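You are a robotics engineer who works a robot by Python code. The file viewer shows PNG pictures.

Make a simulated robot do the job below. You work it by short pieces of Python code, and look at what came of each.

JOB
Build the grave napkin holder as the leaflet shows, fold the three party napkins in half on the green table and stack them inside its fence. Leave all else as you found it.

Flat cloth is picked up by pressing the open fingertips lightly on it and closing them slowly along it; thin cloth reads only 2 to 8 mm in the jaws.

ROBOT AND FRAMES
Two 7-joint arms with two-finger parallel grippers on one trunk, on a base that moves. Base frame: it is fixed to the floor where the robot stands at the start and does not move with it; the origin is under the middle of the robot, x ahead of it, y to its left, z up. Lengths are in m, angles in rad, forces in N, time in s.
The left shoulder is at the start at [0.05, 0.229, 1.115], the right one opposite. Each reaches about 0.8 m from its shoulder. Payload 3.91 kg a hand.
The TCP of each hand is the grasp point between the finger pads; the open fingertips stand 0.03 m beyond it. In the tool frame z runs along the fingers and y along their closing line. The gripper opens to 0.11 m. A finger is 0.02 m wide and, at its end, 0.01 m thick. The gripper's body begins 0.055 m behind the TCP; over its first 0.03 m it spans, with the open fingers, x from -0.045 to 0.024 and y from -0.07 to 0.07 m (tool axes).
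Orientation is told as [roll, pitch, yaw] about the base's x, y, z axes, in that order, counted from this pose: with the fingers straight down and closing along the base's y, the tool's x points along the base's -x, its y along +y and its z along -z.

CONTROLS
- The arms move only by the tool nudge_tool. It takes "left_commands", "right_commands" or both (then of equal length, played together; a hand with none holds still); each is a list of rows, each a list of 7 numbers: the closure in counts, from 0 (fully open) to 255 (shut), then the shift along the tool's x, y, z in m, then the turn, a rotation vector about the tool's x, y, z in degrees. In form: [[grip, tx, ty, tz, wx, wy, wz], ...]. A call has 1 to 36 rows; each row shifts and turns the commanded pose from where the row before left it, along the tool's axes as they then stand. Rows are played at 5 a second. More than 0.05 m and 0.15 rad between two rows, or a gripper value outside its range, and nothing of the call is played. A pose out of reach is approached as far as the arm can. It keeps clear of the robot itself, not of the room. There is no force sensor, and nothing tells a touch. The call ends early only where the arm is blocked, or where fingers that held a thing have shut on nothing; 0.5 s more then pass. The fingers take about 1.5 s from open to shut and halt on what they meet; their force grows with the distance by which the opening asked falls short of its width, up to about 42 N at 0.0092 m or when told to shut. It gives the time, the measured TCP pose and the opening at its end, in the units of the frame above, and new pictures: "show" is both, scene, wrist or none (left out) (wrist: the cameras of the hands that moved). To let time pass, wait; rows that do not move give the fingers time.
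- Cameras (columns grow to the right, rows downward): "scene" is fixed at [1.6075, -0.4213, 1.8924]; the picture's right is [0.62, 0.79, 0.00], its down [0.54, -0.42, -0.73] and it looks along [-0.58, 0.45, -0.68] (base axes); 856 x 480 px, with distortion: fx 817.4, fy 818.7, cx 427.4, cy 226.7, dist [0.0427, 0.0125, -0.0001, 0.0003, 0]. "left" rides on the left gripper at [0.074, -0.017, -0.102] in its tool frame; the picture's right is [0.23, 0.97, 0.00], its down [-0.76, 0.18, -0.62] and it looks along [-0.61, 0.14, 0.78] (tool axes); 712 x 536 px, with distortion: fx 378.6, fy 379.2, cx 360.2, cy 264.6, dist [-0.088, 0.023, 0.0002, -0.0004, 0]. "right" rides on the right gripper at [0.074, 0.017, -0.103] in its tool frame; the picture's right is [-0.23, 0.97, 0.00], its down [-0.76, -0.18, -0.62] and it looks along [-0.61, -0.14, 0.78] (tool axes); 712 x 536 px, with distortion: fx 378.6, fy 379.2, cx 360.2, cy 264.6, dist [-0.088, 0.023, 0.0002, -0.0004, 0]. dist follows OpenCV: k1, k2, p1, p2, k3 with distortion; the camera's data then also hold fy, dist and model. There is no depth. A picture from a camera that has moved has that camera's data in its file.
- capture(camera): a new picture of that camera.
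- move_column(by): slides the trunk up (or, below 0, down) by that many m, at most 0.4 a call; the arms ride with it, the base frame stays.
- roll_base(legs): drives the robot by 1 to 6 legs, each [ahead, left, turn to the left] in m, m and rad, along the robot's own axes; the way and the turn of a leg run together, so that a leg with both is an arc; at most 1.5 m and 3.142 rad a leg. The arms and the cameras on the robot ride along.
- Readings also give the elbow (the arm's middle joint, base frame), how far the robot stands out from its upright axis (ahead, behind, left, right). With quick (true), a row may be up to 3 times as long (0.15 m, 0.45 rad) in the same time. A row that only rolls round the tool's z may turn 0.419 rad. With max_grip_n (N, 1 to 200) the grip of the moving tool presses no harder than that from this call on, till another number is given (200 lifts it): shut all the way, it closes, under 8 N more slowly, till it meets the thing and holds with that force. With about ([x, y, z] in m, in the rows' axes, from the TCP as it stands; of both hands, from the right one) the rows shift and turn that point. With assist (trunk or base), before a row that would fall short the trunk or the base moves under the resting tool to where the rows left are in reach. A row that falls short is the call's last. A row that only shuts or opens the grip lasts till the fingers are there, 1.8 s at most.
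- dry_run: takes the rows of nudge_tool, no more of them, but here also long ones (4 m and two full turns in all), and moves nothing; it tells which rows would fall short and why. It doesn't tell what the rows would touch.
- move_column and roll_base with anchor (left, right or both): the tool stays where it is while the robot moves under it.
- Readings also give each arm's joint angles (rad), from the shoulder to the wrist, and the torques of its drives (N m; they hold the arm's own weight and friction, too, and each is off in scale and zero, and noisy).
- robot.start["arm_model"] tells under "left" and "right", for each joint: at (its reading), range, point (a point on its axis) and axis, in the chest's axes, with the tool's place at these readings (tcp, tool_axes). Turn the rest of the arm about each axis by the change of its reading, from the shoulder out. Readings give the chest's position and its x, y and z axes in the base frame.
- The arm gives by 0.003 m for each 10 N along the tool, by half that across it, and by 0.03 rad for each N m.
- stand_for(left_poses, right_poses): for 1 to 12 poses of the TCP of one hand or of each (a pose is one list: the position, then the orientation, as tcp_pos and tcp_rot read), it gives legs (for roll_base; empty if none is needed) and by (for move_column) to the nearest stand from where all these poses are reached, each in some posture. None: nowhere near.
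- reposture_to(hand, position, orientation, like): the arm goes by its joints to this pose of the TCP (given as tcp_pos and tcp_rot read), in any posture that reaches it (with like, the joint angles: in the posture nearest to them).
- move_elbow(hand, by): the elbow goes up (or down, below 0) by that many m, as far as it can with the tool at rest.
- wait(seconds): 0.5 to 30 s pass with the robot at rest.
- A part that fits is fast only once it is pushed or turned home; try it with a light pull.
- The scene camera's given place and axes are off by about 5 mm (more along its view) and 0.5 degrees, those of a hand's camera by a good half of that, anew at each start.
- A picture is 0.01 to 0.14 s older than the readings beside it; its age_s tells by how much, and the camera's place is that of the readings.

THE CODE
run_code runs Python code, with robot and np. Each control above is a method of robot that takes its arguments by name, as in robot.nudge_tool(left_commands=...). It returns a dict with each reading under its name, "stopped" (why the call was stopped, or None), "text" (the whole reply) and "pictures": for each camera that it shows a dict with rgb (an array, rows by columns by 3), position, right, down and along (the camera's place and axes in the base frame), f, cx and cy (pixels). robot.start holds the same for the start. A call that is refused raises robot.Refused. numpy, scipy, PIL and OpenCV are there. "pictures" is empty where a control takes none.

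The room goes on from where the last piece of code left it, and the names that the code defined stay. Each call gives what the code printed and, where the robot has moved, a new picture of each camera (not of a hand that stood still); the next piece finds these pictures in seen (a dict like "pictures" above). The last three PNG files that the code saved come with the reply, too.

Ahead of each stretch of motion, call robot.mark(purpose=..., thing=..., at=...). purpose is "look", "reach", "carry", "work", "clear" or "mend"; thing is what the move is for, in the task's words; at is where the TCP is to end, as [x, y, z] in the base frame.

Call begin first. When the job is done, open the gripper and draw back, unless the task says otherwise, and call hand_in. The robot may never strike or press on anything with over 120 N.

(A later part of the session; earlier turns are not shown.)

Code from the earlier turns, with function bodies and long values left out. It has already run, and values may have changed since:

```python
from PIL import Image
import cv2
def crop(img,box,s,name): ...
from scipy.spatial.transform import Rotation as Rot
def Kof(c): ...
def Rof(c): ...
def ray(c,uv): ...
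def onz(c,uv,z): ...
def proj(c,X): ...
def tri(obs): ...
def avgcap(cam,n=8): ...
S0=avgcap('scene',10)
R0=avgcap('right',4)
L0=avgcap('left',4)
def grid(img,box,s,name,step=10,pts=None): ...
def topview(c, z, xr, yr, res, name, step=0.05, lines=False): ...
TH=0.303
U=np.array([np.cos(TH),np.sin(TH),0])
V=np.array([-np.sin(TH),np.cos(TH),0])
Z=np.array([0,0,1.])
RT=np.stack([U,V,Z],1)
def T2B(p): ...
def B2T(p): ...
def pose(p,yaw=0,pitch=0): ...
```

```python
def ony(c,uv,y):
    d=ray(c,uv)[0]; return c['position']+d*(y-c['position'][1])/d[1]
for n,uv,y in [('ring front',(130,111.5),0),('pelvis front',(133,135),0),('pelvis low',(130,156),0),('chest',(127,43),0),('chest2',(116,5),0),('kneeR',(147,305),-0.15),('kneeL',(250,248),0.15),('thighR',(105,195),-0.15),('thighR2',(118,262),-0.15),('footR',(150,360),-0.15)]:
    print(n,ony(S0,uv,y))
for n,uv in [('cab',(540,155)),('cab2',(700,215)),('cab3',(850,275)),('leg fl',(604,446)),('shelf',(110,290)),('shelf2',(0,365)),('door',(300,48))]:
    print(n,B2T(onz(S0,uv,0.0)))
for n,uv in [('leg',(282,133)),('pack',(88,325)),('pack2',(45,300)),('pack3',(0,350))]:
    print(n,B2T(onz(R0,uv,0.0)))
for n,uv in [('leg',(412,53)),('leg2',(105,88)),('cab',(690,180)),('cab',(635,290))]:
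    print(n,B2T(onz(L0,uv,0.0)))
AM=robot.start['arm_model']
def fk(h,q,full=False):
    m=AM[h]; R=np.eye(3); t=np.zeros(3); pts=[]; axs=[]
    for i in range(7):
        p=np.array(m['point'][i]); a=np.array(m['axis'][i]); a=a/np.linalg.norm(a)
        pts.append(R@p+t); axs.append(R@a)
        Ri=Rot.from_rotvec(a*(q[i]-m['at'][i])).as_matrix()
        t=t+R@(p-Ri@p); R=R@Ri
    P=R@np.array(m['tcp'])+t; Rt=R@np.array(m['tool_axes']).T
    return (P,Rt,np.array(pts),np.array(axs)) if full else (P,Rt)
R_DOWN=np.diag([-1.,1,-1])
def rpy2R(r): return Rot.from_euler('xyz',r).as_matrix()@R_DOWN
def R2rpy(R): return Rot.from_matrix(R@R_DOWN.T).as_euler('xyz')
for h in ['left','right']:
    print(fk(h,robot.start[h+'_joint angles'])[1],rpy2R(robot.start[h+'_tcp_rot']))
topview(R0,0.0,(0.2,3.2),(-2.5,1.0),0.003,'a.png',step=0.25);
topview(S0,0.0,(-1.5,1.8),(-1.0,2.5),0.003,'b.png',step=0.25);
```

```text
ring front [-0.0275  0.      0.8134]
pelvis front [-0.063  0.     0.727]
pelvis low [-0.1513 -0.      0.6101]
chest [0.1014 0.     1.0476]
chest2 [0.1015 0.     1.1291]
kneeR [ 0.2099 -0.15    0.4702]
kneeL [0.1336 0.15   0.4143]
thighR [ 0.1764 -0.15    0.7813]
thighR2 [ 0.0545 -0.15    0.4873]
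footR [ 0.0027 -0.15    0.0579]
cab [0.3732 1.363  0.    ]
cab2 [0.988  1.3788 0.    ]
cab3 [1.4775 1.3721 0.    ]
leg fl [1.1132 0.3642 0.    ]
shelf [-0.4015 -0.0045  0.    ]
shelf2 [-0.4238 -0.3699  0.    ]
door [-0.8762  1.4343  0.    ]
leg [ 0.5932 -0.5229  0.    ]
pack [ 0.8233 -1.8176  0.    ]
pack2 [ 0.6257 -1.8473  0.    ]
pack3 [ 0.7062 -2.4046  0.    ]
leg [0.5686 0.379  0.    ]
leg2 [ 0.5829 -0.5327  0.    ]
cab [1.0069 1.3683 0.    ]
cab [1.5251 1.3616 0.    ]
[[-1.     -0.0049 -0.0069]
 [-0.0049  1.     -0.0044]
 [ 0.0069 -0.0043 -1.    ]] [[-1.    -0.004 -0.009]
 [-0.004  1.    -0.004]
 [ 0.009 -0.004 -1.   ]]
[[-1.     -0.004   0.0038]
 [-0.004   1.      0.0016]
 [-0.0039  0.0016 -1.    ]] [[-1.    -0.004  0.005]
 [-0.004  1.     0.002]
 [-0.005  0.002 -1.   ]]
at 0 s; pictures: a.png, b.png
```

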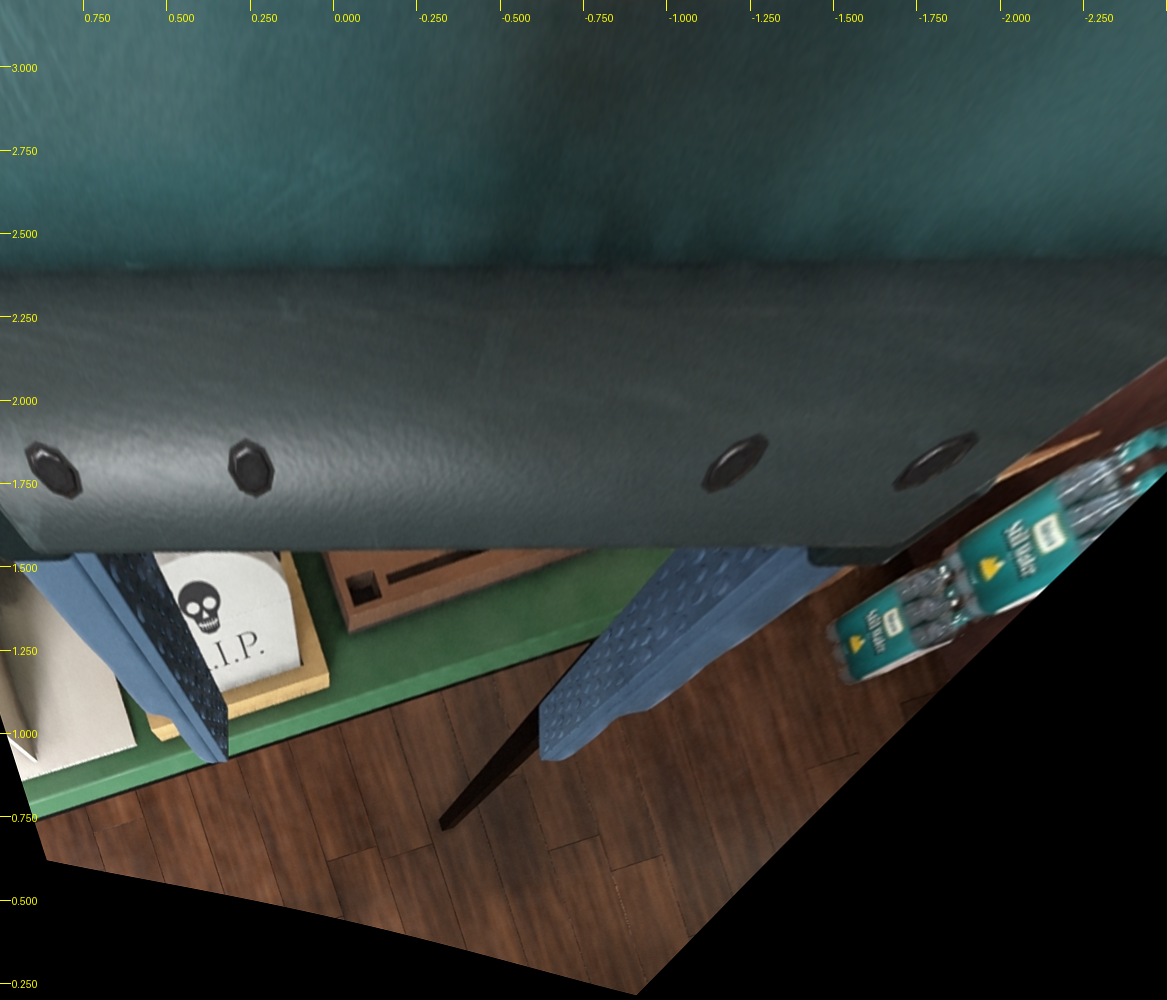

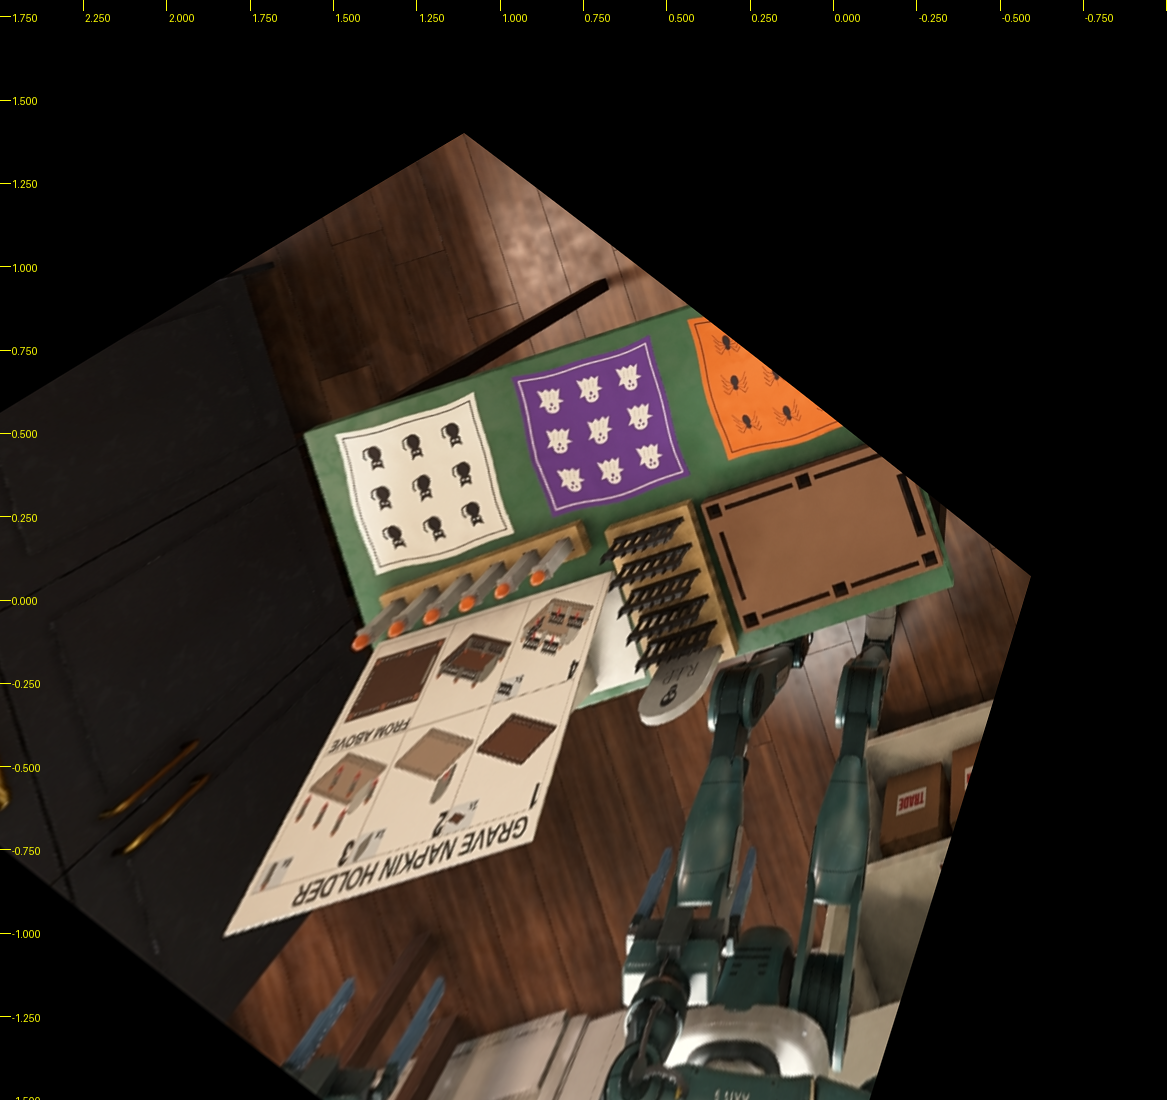

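```python
from scipy.optimize import least_squares
from scipy.spatial.transform import Slerp
def Rtool(yaw=0,pitch=0,roll=0):
    # orientation in table axes -> base frame; pitch<0 leans the fingers ahead
    return RT@Rot.from_euler('z',yaw).as_matrix()@Rot.from_euler('xy',[roll,pitch]).as_matrix()@R_DOWN
def ik(h,P,R,q0,dz=0.0):
    rg=np.array(AM[h]['range'])
    def f(q):
        p,r,pts,_=fk(h,q,True)
        return np.r_[(p-P)*10,Rot.from_matrix(r@R.T).as_rotvec()*3,0.3*(pts[3][2]-(pts[1][2]+pts[5][2])/2-dz),0.002*(q-q0)]
    s=least_squares(f,np.clip(q0,rg[:,0]+.02,rg[:,1]-.02),bounds=(rg[:,0]+.01,rg[:,1]-.01))
    p,r,pts,_=fk(h,s.x,True)
    return s.x,np.linalg.norm(p-P),pts
def test(h,stand,pT,yaw,pitch=0,q0=None,name=''):
    u,v,hd,zc=stand
    Rc=RT@Rot.from_euler('z',hd).as_matrix(); pc=T2B([u,v,zc])
    q,e,pts=ik(h,Rc.T@(T2B(pT)-pc),Rc.T@Rtool(yaw,pitch),np.array(AM[h]['at']) if q0 is None else q0)
    W=B2T(pts@Rc.T+pc)
    seg=np.vstack([np.linspace(W[1],W[3],20),np.linspace(W[3],W[5],20)])
    edge=np.linspace([0.612,-0.025,1.068],[0.615,0.395,1.068],40)
    cl=np.linalg.norm(seg[:,None]-edge[None],axis=2).min()
    print(name,np.round(pT,3),'err %.3f'%e,'q',np.round(q,2),'leaf %.3f'%cl,'elb',np.round(W[3],2))
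s1=(0.33,0.0,0,1.235); s2=(0.37,0.2,0,1.235)
for n,p,y in [('stone up',(0.59,-0.125,1.03),np.pi/2),('stone',(0.59,-0.125,0.9),np.pi/2),('stone to',(0.727,-0.555,0.9),0),('p1',(0.833,0.029,0.87),0),('p2',(0.83,0.089,0.87),0),('h',(0.825,-0.555,0.87),0),('h',(0.63,-0.56,0.87),0),
  ('f1',(0.64,-0.118,0.87),np.pi/2),('f5',(0.81,-0.118,0.87),np.pi/2),('s',(0.628,-0.48,0.87),np.pi/2),('s',(0.822,-0.475,0.87),np.pi/2),('s',(0.623,-0.318,0.87),np.pi/2),('s',(0.717,-0.236,0.87),0)]:
    test('right',s1,p,y,name=n)
for n,p,y in [('p3',(0.828,0.149,0.87),0),('p6',(0.82,0.33,0.87),0),('h',(0.82,-0.394,0.87),0),('h',(0.626,-0.399,0.87),0),('h',(0.62,-0.238,0.87),0)]:
    test('right',s2,p,y,name=n)
print('stone corner',B2T(onz(R0,(440.5,236.5),0.817)),B2T(onz(S0,(275,266),0.817)),B2T(onz(S0,(281,269),0.817)),B2T(onz(L0,(22,223),0.817)),B2T(onz(L0,(104,217),0.817)))

ST={'r':robot.start}
def cur(h):
    r=ST['r']; return np.array(r[h+'_tcp_pos'],float),rpy2R(r[h+'_tcp_rot'])
GR={'left':0,'right':0}
def cnt(w): return int(round(255*(1-w/0.11)))
def fine(p0,R0_,wps,rad):
    P=[p0]+[np.array(w[0],float) for w in wps]; Rs=Rot.from_matrix([R0_]+[w[1] for w in wps])
    n=len(P); pts=[];ts=[]
    L=[np.linalg.norm(P[i+1]-P[i]) for i in range(n-1)]
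    a=[0]*n;b=[0]*n
    for i in range(1,n-1):
        r=min(rad,0.5*L[i-1],0.5*L[i]); a[i]=r/max(L[i-1],1e-9); b[i]=r/max(L[i],1e-9)
    for i in range(n-1):
        for s in np.linspace(b[i],1-a[i+1],60):
            pts.append(P[i]+(P[i+1]-P[i])*s); ts.append(i+s)
        if i<n-2:
            A=P[i+1]+(P[i]-P[i+1])*a[i+1]; C=P[i+1]+(P[i+2]-P[i+1])*b[i+1]
            for s in np.linspace(0,1,30)[1:-1]:
                pts.append((1-s)**2*A+2*s*(1-s)*P[i+1]+s*s*C); ts.append((1-s)**2*(i+1-a[i+1])+2*s*(1-s)*(i+1)+s*s*(i+1+b[i+1]))
    return np.array(pts),np.clip(ts,0,n-1),Slerp(np.arange(n),Rs)
def plan(h,wps,v=0.04,w=0.14,rad=0.04,n=None,start=None,ramp=1.5):
    p0,r0=cur(h) if start is None else start
    pts,ts,sl=fine(p0,r0,wps,rad); rs=sl(ts)
    c=np.maximum(np.linalg.norm(np.diff(pts,axis=0),axis=1)/v,(rs[:-1].inv()*rs[1:]).magnitude()/w)+1e-9
    s=np.r_[0,np.cumsum(c)]
    def prof(n): 
        k=np.arange(n)+.5; return np.minimum(1,np.minimum(k,n-k)/ramp)
    if n is None:
        n=1
        while prof(n).sum()<s[-1]: n+=1
    sp=np.cumsum(prof(n)); sp=sp/sp[-1]*s[-1]
    tt=np.interp(sp,s,ts); pp=np.c_[[np.interp(sp,s,pts[:,k]) for k in range(3)]].T; rr=sl(tt).as_matrix()
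    g=[GR[h]]
    for wv in wps: g.append(wv[2] if len(wv)>2 and wv[2] is not None else g[-1])
    rows=[];p,r=p0,r0
    for i in range(n):
        gi=g[int(min(len(wps),np.ceil(tt[i]-1e-6)))]
        rows.append([int(gi)]+list(map(float,r.T@(pp[i]-p)))+list(map(float,np.degrees(Rot.from_matrix(r.T@rr[i]).as_rotvec()))))
        p,r=pp[i],rr[i]
    return rows
def TR(R): return Rot.from_matrix(RT.T@R@R_DOWN.T).as_euler('xyz')
def status(hs=('right',)):
    r=ST['r']
    for h in hs:
        p,R=cur(h); print(h,'T',B2T(p),'rpy',TR(R),'w',r[h+'_width'],'elb',np.round(B2T(r[h+'_elbow']),3),'q',r[h+'_joint angles'],'tq',r[h+'_joint torques'])
    x,y,a=r['robot x, y, heading']; print('t',r['time'],'chest',B2T(r['chest position']),'hd %.3f'%(a-TH),'stopped',r['stopped'])
def play(left=None,right=None,**kw):
    n=len(left or right)
    for i in range(0,n,36):
        a={}
        if left: a['left_commands']=left[i:i+36]
        if right: a['right_commands']=right[i:i+36]
        r=robot.nudge_tool(**a,**kw); ST['r']=r
        if r['stopped']: print('STOP',r['stopped']); break
    if left: GR['left']=left[-1][0]
    if right: GR['right']=right[-1][0]
    return r
def go(h,wps,kw={},**k):
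    return play(**{h:plan(h,wps,**k)},**kw)
rows=plan('right',[([0.26,-0.135,0.93],rpy2R([0,0,np.pi/2]),cnt(0.04))])
print(len(rows)); print(robot.dry_run(right_commands=rows)['text'])
```

```text
stone up [ 0.59  -0.125  1.03 ] err 0.000 q [ 1.54  0.74 -1.61  2.48  1.51 -1.55  0.17] leaf 0.183 elb [ 0.62 -0.42  1.23]
stone [ 0.59  -0.125  0.9  ] err 0.000 q [ 1.3   0.7  -1.91  2.34  1.05 -1.36  0.15] leaf 0.105 elb [ 0.62 -0.42  1.16]
stone to [ 0.727 -0.555  0.9  ] err 0.000 q [ 0.51  1.32 -0.72  1.37  1.39 -1.34 -0.03] leaf 0.351 elb [ 0.44 -0.53  1.16]
p1 [0.833 0.029 0.87 ] err 0.000 q [ 1.3   0.01 -1.74  1.04  1.42 -1.29  1.07] leaf 0.162 elb [ 0.68 -0.21  1.15]
p2 [0.83  0.089 0.87 ] err 0.000 q [ 1.29 -0.2  -1.76  0.79  1.46 -1.28  1.04] leaf 0.128 elb [ 0.67 -0.15  1.15]
h [ 0.825 -0.555  0.87 ] err 0.000 q [ 1.06  0.97 -1.28  0.79  1.47 -1.28 -0.21] leaf 0.351 elb [ 0.55 -0.47  1.15]
h [ 0.63 -0.56  0.87] err 0.000 q [ 2.03  1.66 -2.56  1.62  1.5  -1.04 -0.01] leaf 0.351 elb [ 0.37 -0.54  1.21]
f1 [ 0.64  -0.118  0.87 ] err 0.000 q [ 1.25  0.66 -1.86  2.12  1.08 -1.31 -0.01] leaf 0.097 elb [ 0.62 -0.4   1.15]
f5 [ 0.81  -0.118  0.87 ] err 0.000 q [ 1.27  0.49 -1.69  1.48  1.32 -1.29 -0.52] leaf 0.216 elb [ 0.65 -0.36  1.15]
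s [ 0.628 -0.48   0.87 ] err 0.000 q [ 1.99  1.64 -2.56  1.87  1.35 -1.04 -1.26] leaf 0.351 elb [ 0.38 -0.54  1.22]
s [ 0.822 -0.475  0.87 ] err 0.000 q [ 1.03  1.03 -1.29  1.14  1.4  -1.28 -1.47] leaf 0.351 elb [ 0.53 -0.48  1.15]
s [ 0.623 -0.318  0.87 ] err 0.000 q [ 0.33  1.31 -0.89  2.2   1.03 -1.31 -0.71] leaf 0.293 elb [ 0.42 -0.52  1.15]
s [ 0.717 -0.236  0.87 ] err 0.000 q [ 1.1   0.96 -1.59  1.93  1.17 -1.3   1.03] leaf 0.236 elb [ 0.55 -0.47  1.15]
p3 [0.828 0.149 0.87 ] err 0.000 q [ 1.29  0.33 -1.74  1.48  1.32 -1.29  1.2 ] leaf 0.123 elb [ 0.71 -0.11  1.15]
p6 [0.82 0.33 0.87] err 0.000 q [ 1.29 -0.25 -1.8   0.91  1.44 -1.28  1.22] leaf 0.102 elb [0.7  0.07 1.15]
h [ 0.82  -0.394  0.87 ] err 0.000 q [ 0.92  1.11 -1.13  0.88  1.45 -1.28 -0.27] leaf 0.223 elb [ 0.55 -0.3   1.15]
h [ 0.626 -0.399  0.87 ] err 0.000 q [ 2.28  1.95 -2.56  1.58  1.31 -1.27 -0.21] leaf 0.254 elb [ 0.35 -0.32  1.15]
h [ 0.62  -0.238  0.87 ] err 0.000 q [ 1.99  1.82 -2.56  2.1   1.16 -1.14  0.43] leaf 0.213 elb [ 0.37 -0.33  1.19]
stone corner [ 0.5858 -0.1626  0.817 ] [ 0.5798 -0.1737  0.817 ] [ 0.594  -0.1732  0.817 ] [ 0.5789 -0.1574  0.817 ] [ 0.5796 -0.0526  0.817 ]
13
every row is in reach
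at 0 s; pictures: scene
```

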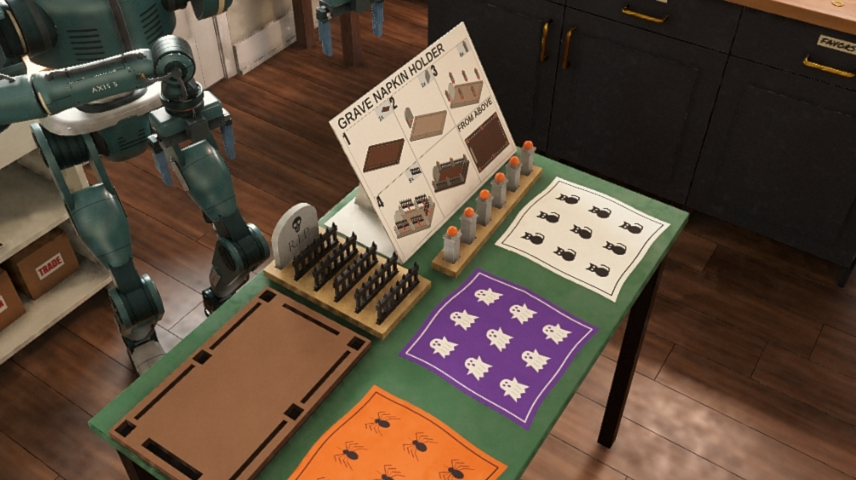

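```python
def onu(c,uv,u):
    d=B2T(ray(c,uv)[0]); p=B2T(c['position']); return p+d*(u-p[0])/d[0]
def onv(c,uv,v):
    d=B2T(ray(c,uv)[0]); p=B2T(c['position']); return p+d*(v-p[1])/d[1]
print('stone top',onu(S0,(296,205),0.582),onu(S0,(299,209),0.594))
robot.mark(purpose='reach',thing='headstone',at=list(T2B([0.588,-0.11,0.90])))
ST['r']=robot.move_column(by=0.12); status(('left','right'))
go('right',[([0.258,-0.135,1.01],rpy2R([0,0,np.pi/2]),cnt(0.04))]); status()
def legto(u,v,hd):
    r=ST['r']; c=np.array(r['chest position'][:2]); ax=np.array(r['chest axes'][0]); a=np.arctan2(ax[1],ax[0])
    d=T2B([u,v,0])[:2]-c; da=(TH+hd-a+np.pi)%(2*np.pi)-np.pi
    loc=np.array([np.cos(a)*d[0]+np.sin(a)*d[1],-np.sin(a)*d[0]+np.cos(a)*d[1]])
    if abs(da)>1e-4:
        A=np.array([[np.sin(da),-(1-np.cos(da))],[1-np.cos(da),np.sin(da)]])/da; loc=np.linalg.solve(A,loc)
    return [float(loc[0]),float(loc[1]),float(da)]
print(legto(0.33,0,0), ST['r']['stands out'])
```

```text
stone top [ 0.582  -0.1022  0.9153] [ 0.594  -0.1077  0.9157]
left T [0.4668 0.2423 1.1868] rpy [-0.004  0.009 -0.298] w 0.1099 elb [0.251 0.45  1.369] q [-0.262, 2.026, 0.459, 1.923, 2.046, -1.573, 0.52] tq [9.56, 10.83, 7.12, -2.6, 0.05, -0.37, 0.02]
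right T [ 0.437  -0.1624  1.1304] rpy [ 0.002 -0.003 -0.299] w 0.1099 elb [ 0.244 -0.39   1.283] q [1.726, 0.293, -1.506, 1.518, 1.71, -1.684, 1.232] tq [18.46, -0.79, 10.33, -1.81, 0.48, -0.31, -0.21]
t 2.0 chest [0.0002 0.     1.2344] hd -0.302 stopped None
right T [ 0.2059 -0.2063  1.0102] rpy [-0.007  0.     1.264] w 0.0403 elb [ 0.139 -0.499  1.213] q [1.487, 0.787, -1.648, 2.503, 1.419, -1.538, 0.152] tq [10.75, -1.64, 7.09, -0.39, 0.25, -0.12, -0.13]
t 5.1 chest [0.     0.     1.2343] hd -0.302 stopped None
[0.3274713807934133, 0.049994999999999984, 0.30299999999999994] [0.42, 0.3, 0.58, 0.5]
at 5 s; pictures: scene, right, left
```

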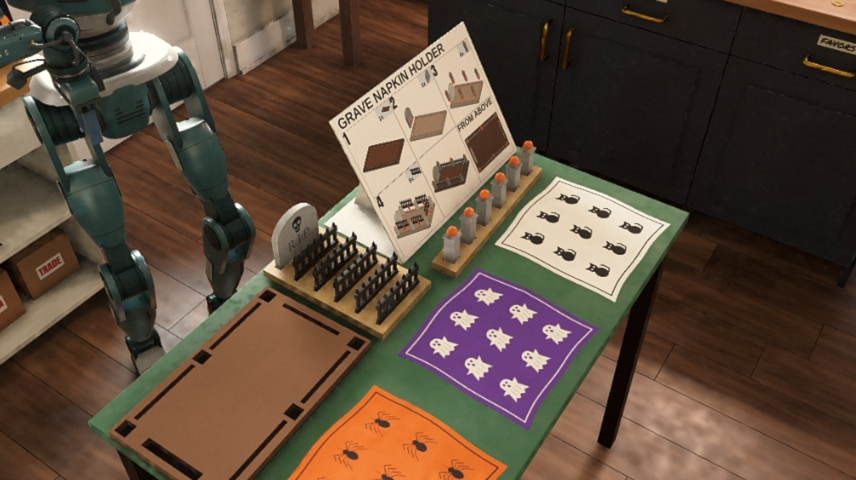

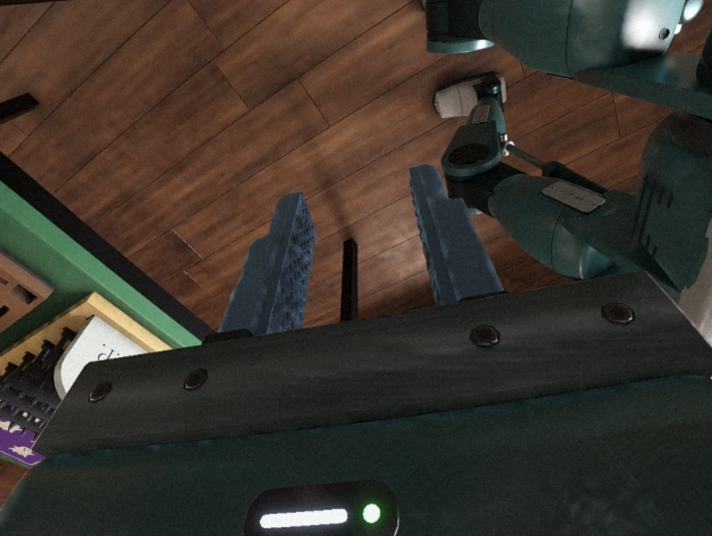

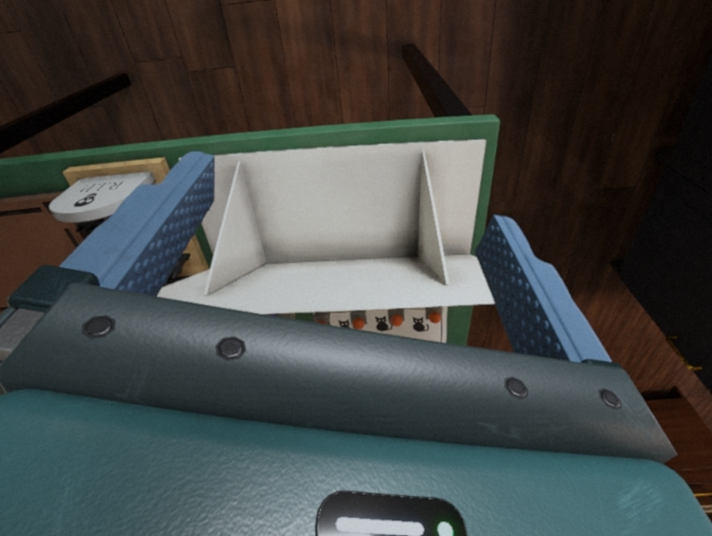

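```python
R1=avgcap('right',4); L1=avgcap('left',4)
ST['r']=robot.roll_base(legs=[legto(0.33,0,0)]); status(('left','right'))
R2=avgcap('right',6); L2=avgcap('left',4); S2=avgcap('scene',6)
grid(R2['rgb'],(180,60,540,360),3.6,'a.png',20)
```

```text
left T [0.6985 0.3714 1.1873] rpy [-0.004  0.009  0.002] w 0.1099 elb [0.43  0.504 1.369] q [-0.262, 2.026, 0.459, 1.923, 2.046, -1.574, 0.52] tq [9.0, 9.88, 6.8, -2.57, -0.03, -0.19, 0.07]
right T [ 0.5831 -0.1344  1.0101] rpy [-0.005  0.     1.564] w 0.0403 elb [ 0.606 -0.434  1.213] q [1.487, 0.787, -1.648, 2.503, 1.421, -1.539, 0.155] tq [10.79, -0.3, 7.22, -0.39, 0.37, -0.22, -0.15]
t 7.6 chest [0.3253 0.0011 1.2344] hd -0.002 stopped None
at 8 s; pictures: scene, right, left, a.png
```

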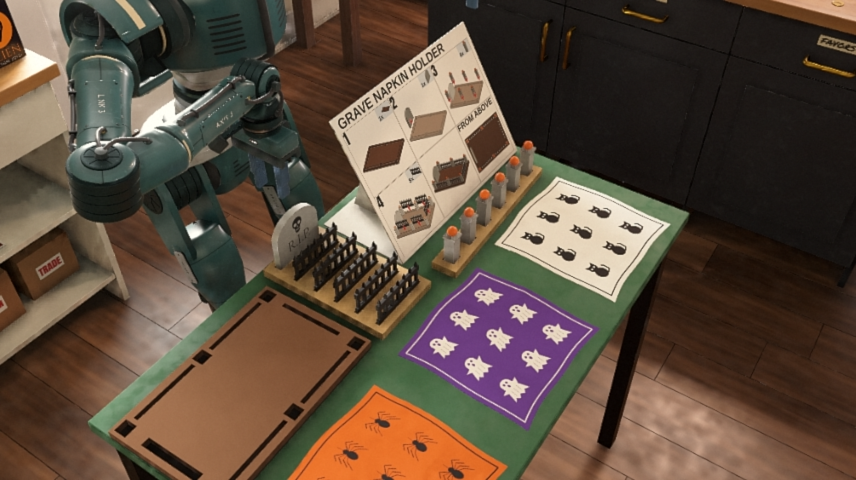

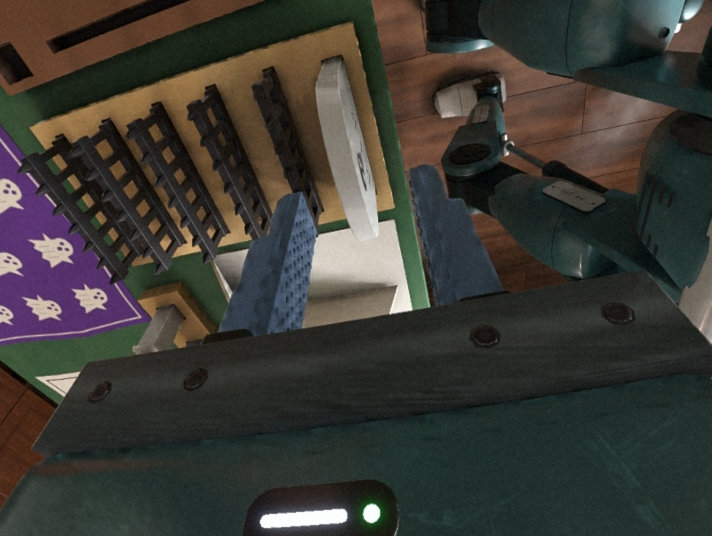

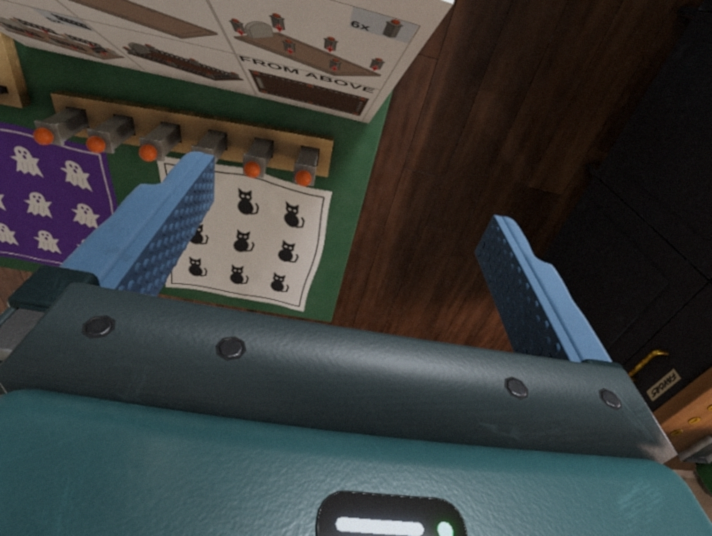

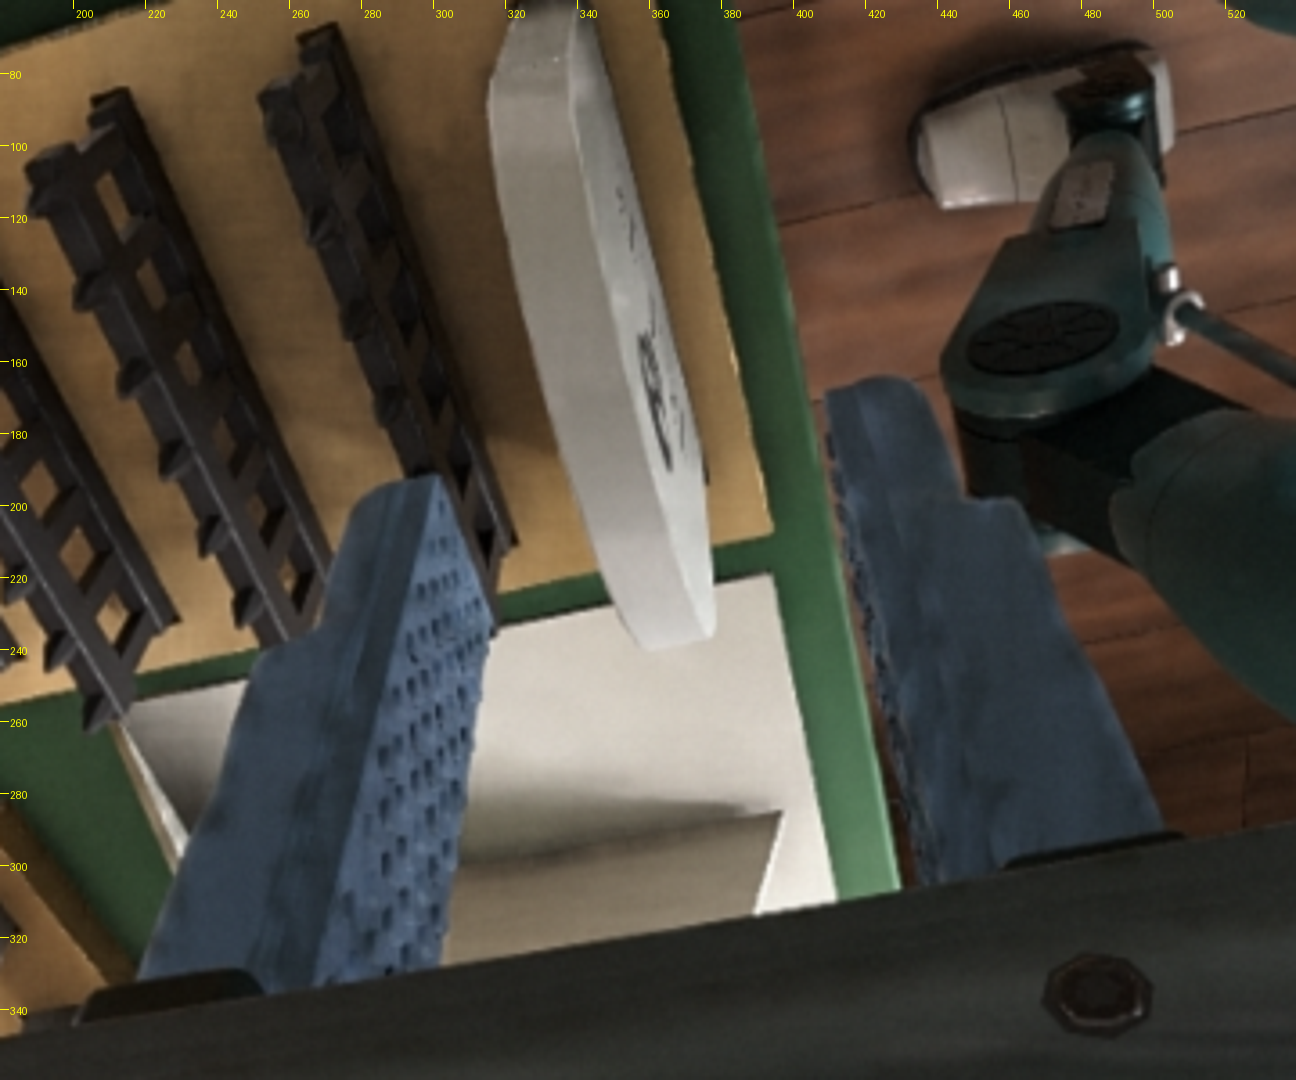

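```python
def rel(c,r,h):
    p=np.array(r[h+'_tcp_pos']);R=rpy2R(r[h+'_tcp_rot'])
    return R.T@(c['position']-p),R.T@Rof(c)
print(rel(R0,robot.start,'right')); print(rel(R2,ST['r'],'right'))
print(rel(L0,robot.start,'left')); print(rel(L2,ST['r'],'left'))
grid(R0['rgb'],(170,190,280,290),10,'a.png',10)
grid(R0['rgb'],(480,130,590,230),10,'b.png',10)
grid(R1['rgb'],(250,150,470,260),6,'c.png',10)
```

```text
(array([ 0.073 ,  0.0155, -0.1016]), array([[-0.2274, -0.7619, -0.6064],
       [ 0.9737, -0.1774, -0.1425],
       [ 0.0011, -0.623 ,  0.7823]]))
(array([ 0.075 ,  0.0171, -0.1017]), array([[-0.227 , -0.7623, -0.6061],
       [ 0.9739, -0.1775, -0.1415],
       [ 0.0002, -0.6225,  0.7826]]))
(array([ 0.0749, -0.0168, -0.102 ]), array([[ 0.227 , -0.7612, -0.6075],
       [ 0.9739,  0.1772,  0.1416],
       [-0.0002, -0.6238,  0.7816]]))
(array([ 0.0746, -0.0165, -0.102 ]), array([[ 0.2277, -0.7615, -0.6069],
       [ 0.9737,  0.1777,  0.1423],
       [-0.0005, -0.6233,  0.7819]]))
at 8 s; pictures: a.png, b.png, c.png
```

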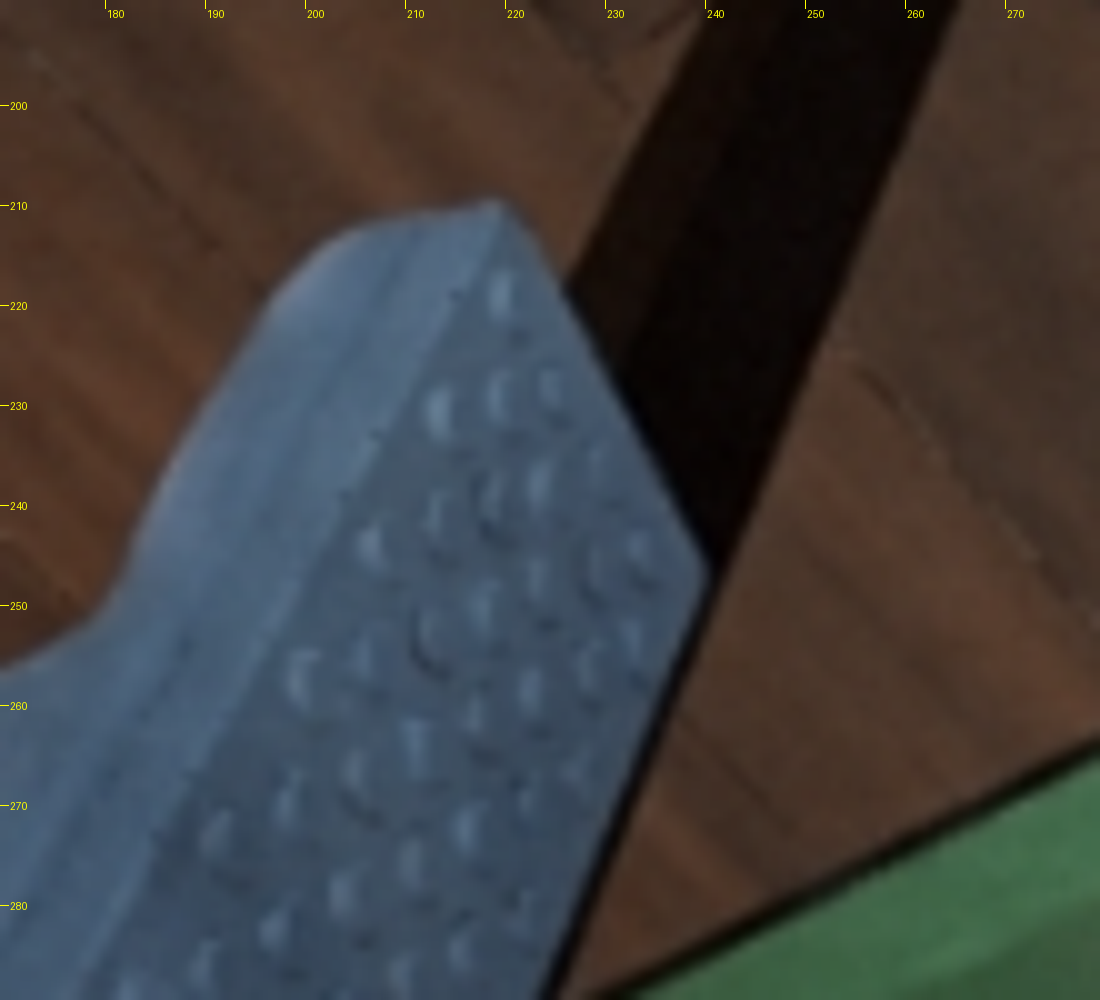

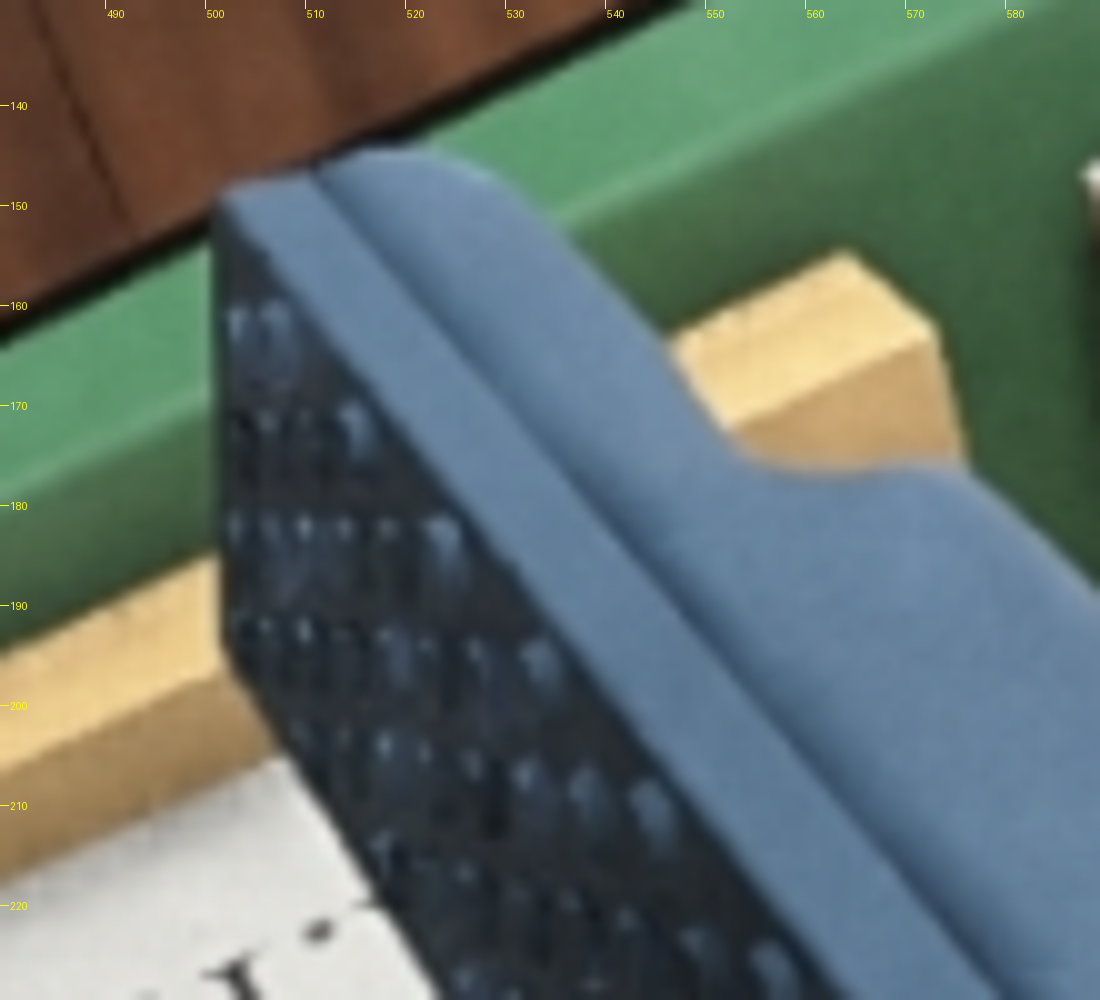

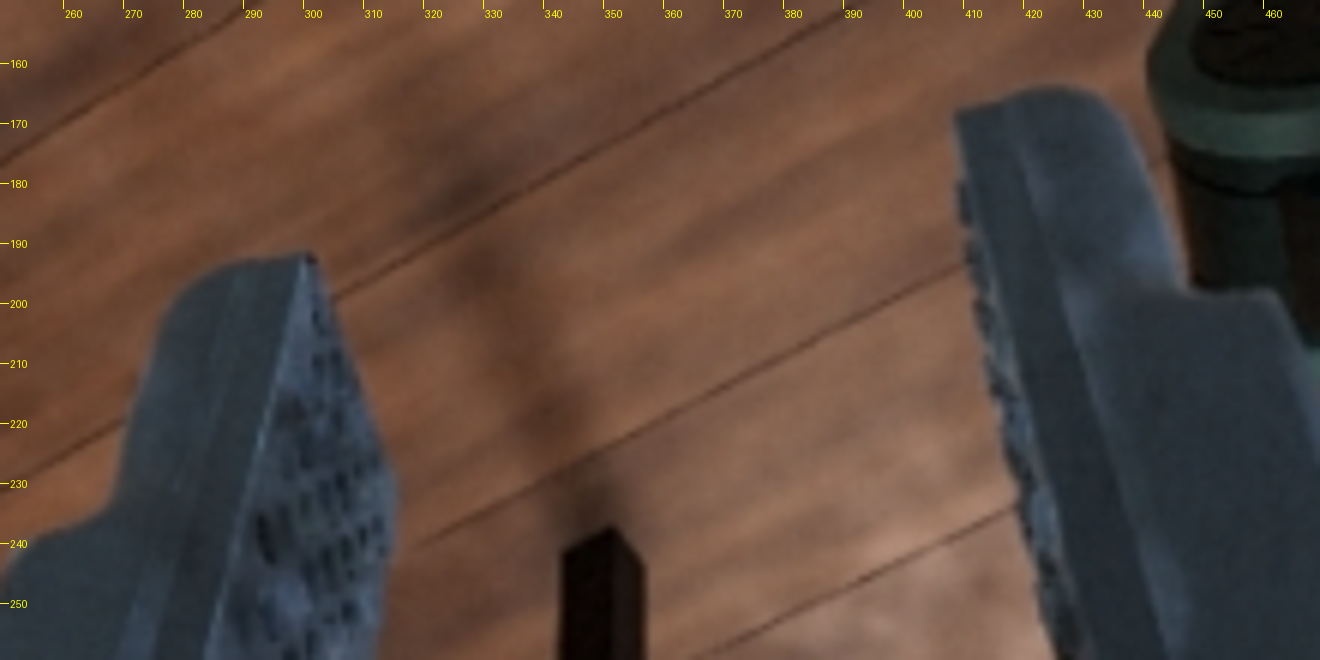

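```python
def orth(M):
    u,s,vt=np.linalg.svd(M); return u@vt
MN={'right':(np.array([0.0743,0.0167,-0.1022]),orth(np.array([[-0.2272,-0.7618,-0.6066],[0.9738,-0.1775,-0.142],[0.0004,-0.623,0.7822]]))),
    'left':(np.array([0.0745,-0.0167,-0.102]),orth(np.array([[0.2273,-0.7614,-0.6072],[0.9738,0.1775,0.142],[-0.0003,-0.6235,0.7818]])))}
MT=dict(MN)
def camat(c,p,R,m):
    d=dict(c); d['position']=p+R@m[0]; M=R@m[1]; d['right'],d['down'],d['along']=M.T; return d
FO=[(0.1099,1,-1,(219.7,209.3)),(0.1099,-1,-1,(240.6,246.5)),(0.1099,1,1,(500.7,148.7)),(0.1099,-1,1,(501.6,194.3)),(0.0403,1,-1,(301.5,191.5)),(0.0403,-1,-1,(315.7,230.5)),(0.0403,1,1,(408.3,168))]
def mnt(h,x): return (MN[h][0]+x[:3],Rot.from_rotvec(x[3:6]).as_matrix()@MN[h][1])
def fres(x):
    c=camat(R0,np.zeros(3),np.eye(3),mnt('right',x))
    return np.concatenate([proj(c,[sx*(0.01+x[6]),sy*(w/2+x[7]),0.03])-uv for w,sx,sy,uv in FO])
print(fres(np.zeros(8)))
s=least_squares(lambda x:np.r_[fres(x)/0.4,x[:3]/0.003,x[3:6]/0.005,x[6:]/0.001],np.zeros(8)); print(s.x,fres(s.x))
MT['right']=mnt('right',s.x)
LOG=[]
def snap(h='right',n=5,r=None):
    r=r or ST['r']; c=avgcap(h,n)
    c['tp']=np.array(r[h+'_tcp_pos'],float); c['tR']=rpy2R(r[h+'_tcp_rot']); c['w']=r[h+'_width']; c['q']=r[h+'_joint angles']; c['told']=(c['position'],Rof(c)); c['h']=h
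    c=camat(c,c['tp'],c['tR'],MT[h]); LOG.append(c); return c
def recam(c): return camat(c,c['tp'],c['tR'],MT[c['h']])
R2=snap()
R0['tp']=np.array(robot.start['right_tcp_pos']);R0['tR']=rpy2R(robot.start['right_tcp_rot']);R0['h']='right';R0=recam(R0)
def tv(c,z,ur,vr,res,name,step=0.01,pts=None,gain=1.0,lines=None):
    # straight-down view in table axes: up=+u, left=+v
    from PIL import ImageDraw
    us=np.arange(ur[1],ur[0],-res); vs=np.arange(vr[1],vr[0],-res)
    Vv,Uu=np.meshgrid(vs,us)
    X=T2B(np.c_[Uu.ravel(),Vv.ravel(),np.full(Uu.size,z)])
    uv=proj(c,X).astype(np.float32)
    q=(X-c['position'])@Rof(c); uv[(q[:,2]<0.01)|(np.hypot(q[:,0],q[:,1])>1.5*q[:,2])]=-100
    uv=uv.reshape(*Uu.shape,2)
    out=cv2.remap(c['rgb'],uv[...,0],uv[...,1],cv2.INTER_CUBIC)
    out=np.clip(255*(out/255.)**(1/gain),0,255).astype(np.uint8)
    im=Image.fromarray(out); d=ImageDraw.Draw(im)
    for x in np.arange(np.ceil(ur[0]/step)*step,ur[1],step):
        r=(ur[1]-x)/res; d.line([0,r,10,r],fill=(255,255,0)); d.text((12,r-5),'%.3f'%x,fill=(255,255,0))
    for y in np.arange(np.ceil(vr[0]/step)*step,vr[1],step):
        q=(vr[1]-y)/res; d.line([q,0,q,10],fill=(255,255,0)); d.text((q+2,12),'%.3f'%y,fill=(255,255,0))
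    if pts is not None:
        for p in pts:
            Y=(ur[1]-p[0])/res;X=(vr[1]-p[1])/res; d.line([X-5,Y,X+5,Y],fill=(0,255,255)); d.line([X,Y-5,X,Y+5],fill=(0,255,255))
    for L in (lines or []):
        d.line([((vr[1]-p[1])/res,(ur[1]-p[0])/res) for p in L],fill=(0,255,255))
    if name: im.save(name)
    return im
grid(R2['rgb'],(290,10,420,250),5,'a.png',10)
grid(R2['rgb'],(0,0,280,180),5,'b.png',10)
tv(R2,0.817,(0.53,0.87),(-0.26,0.02),0.0003,'c.png',step=0.02,gain=1.4);
```

```text
[ 5.4423  4.6015  4.3034  5.7204  0.1799  6.8889 -0.1785  7.8534  4.5472  4.4969  5.0562  6.6073 -0.3224  6.385 ]
[-0.0019  0.0003 -0.001  -0.0022 -0.0032  0.001  -0.0004  0.001 ] [ 0.8629  0.0566 -0.6437  0.      0.2774  0.1304 -0.0507 -0.1243 -0.2775 -0.4277  0.0861  0.4505 -0.2726 -0.0454]
at 8 s; pictures: a.png, b.png, c.png
```

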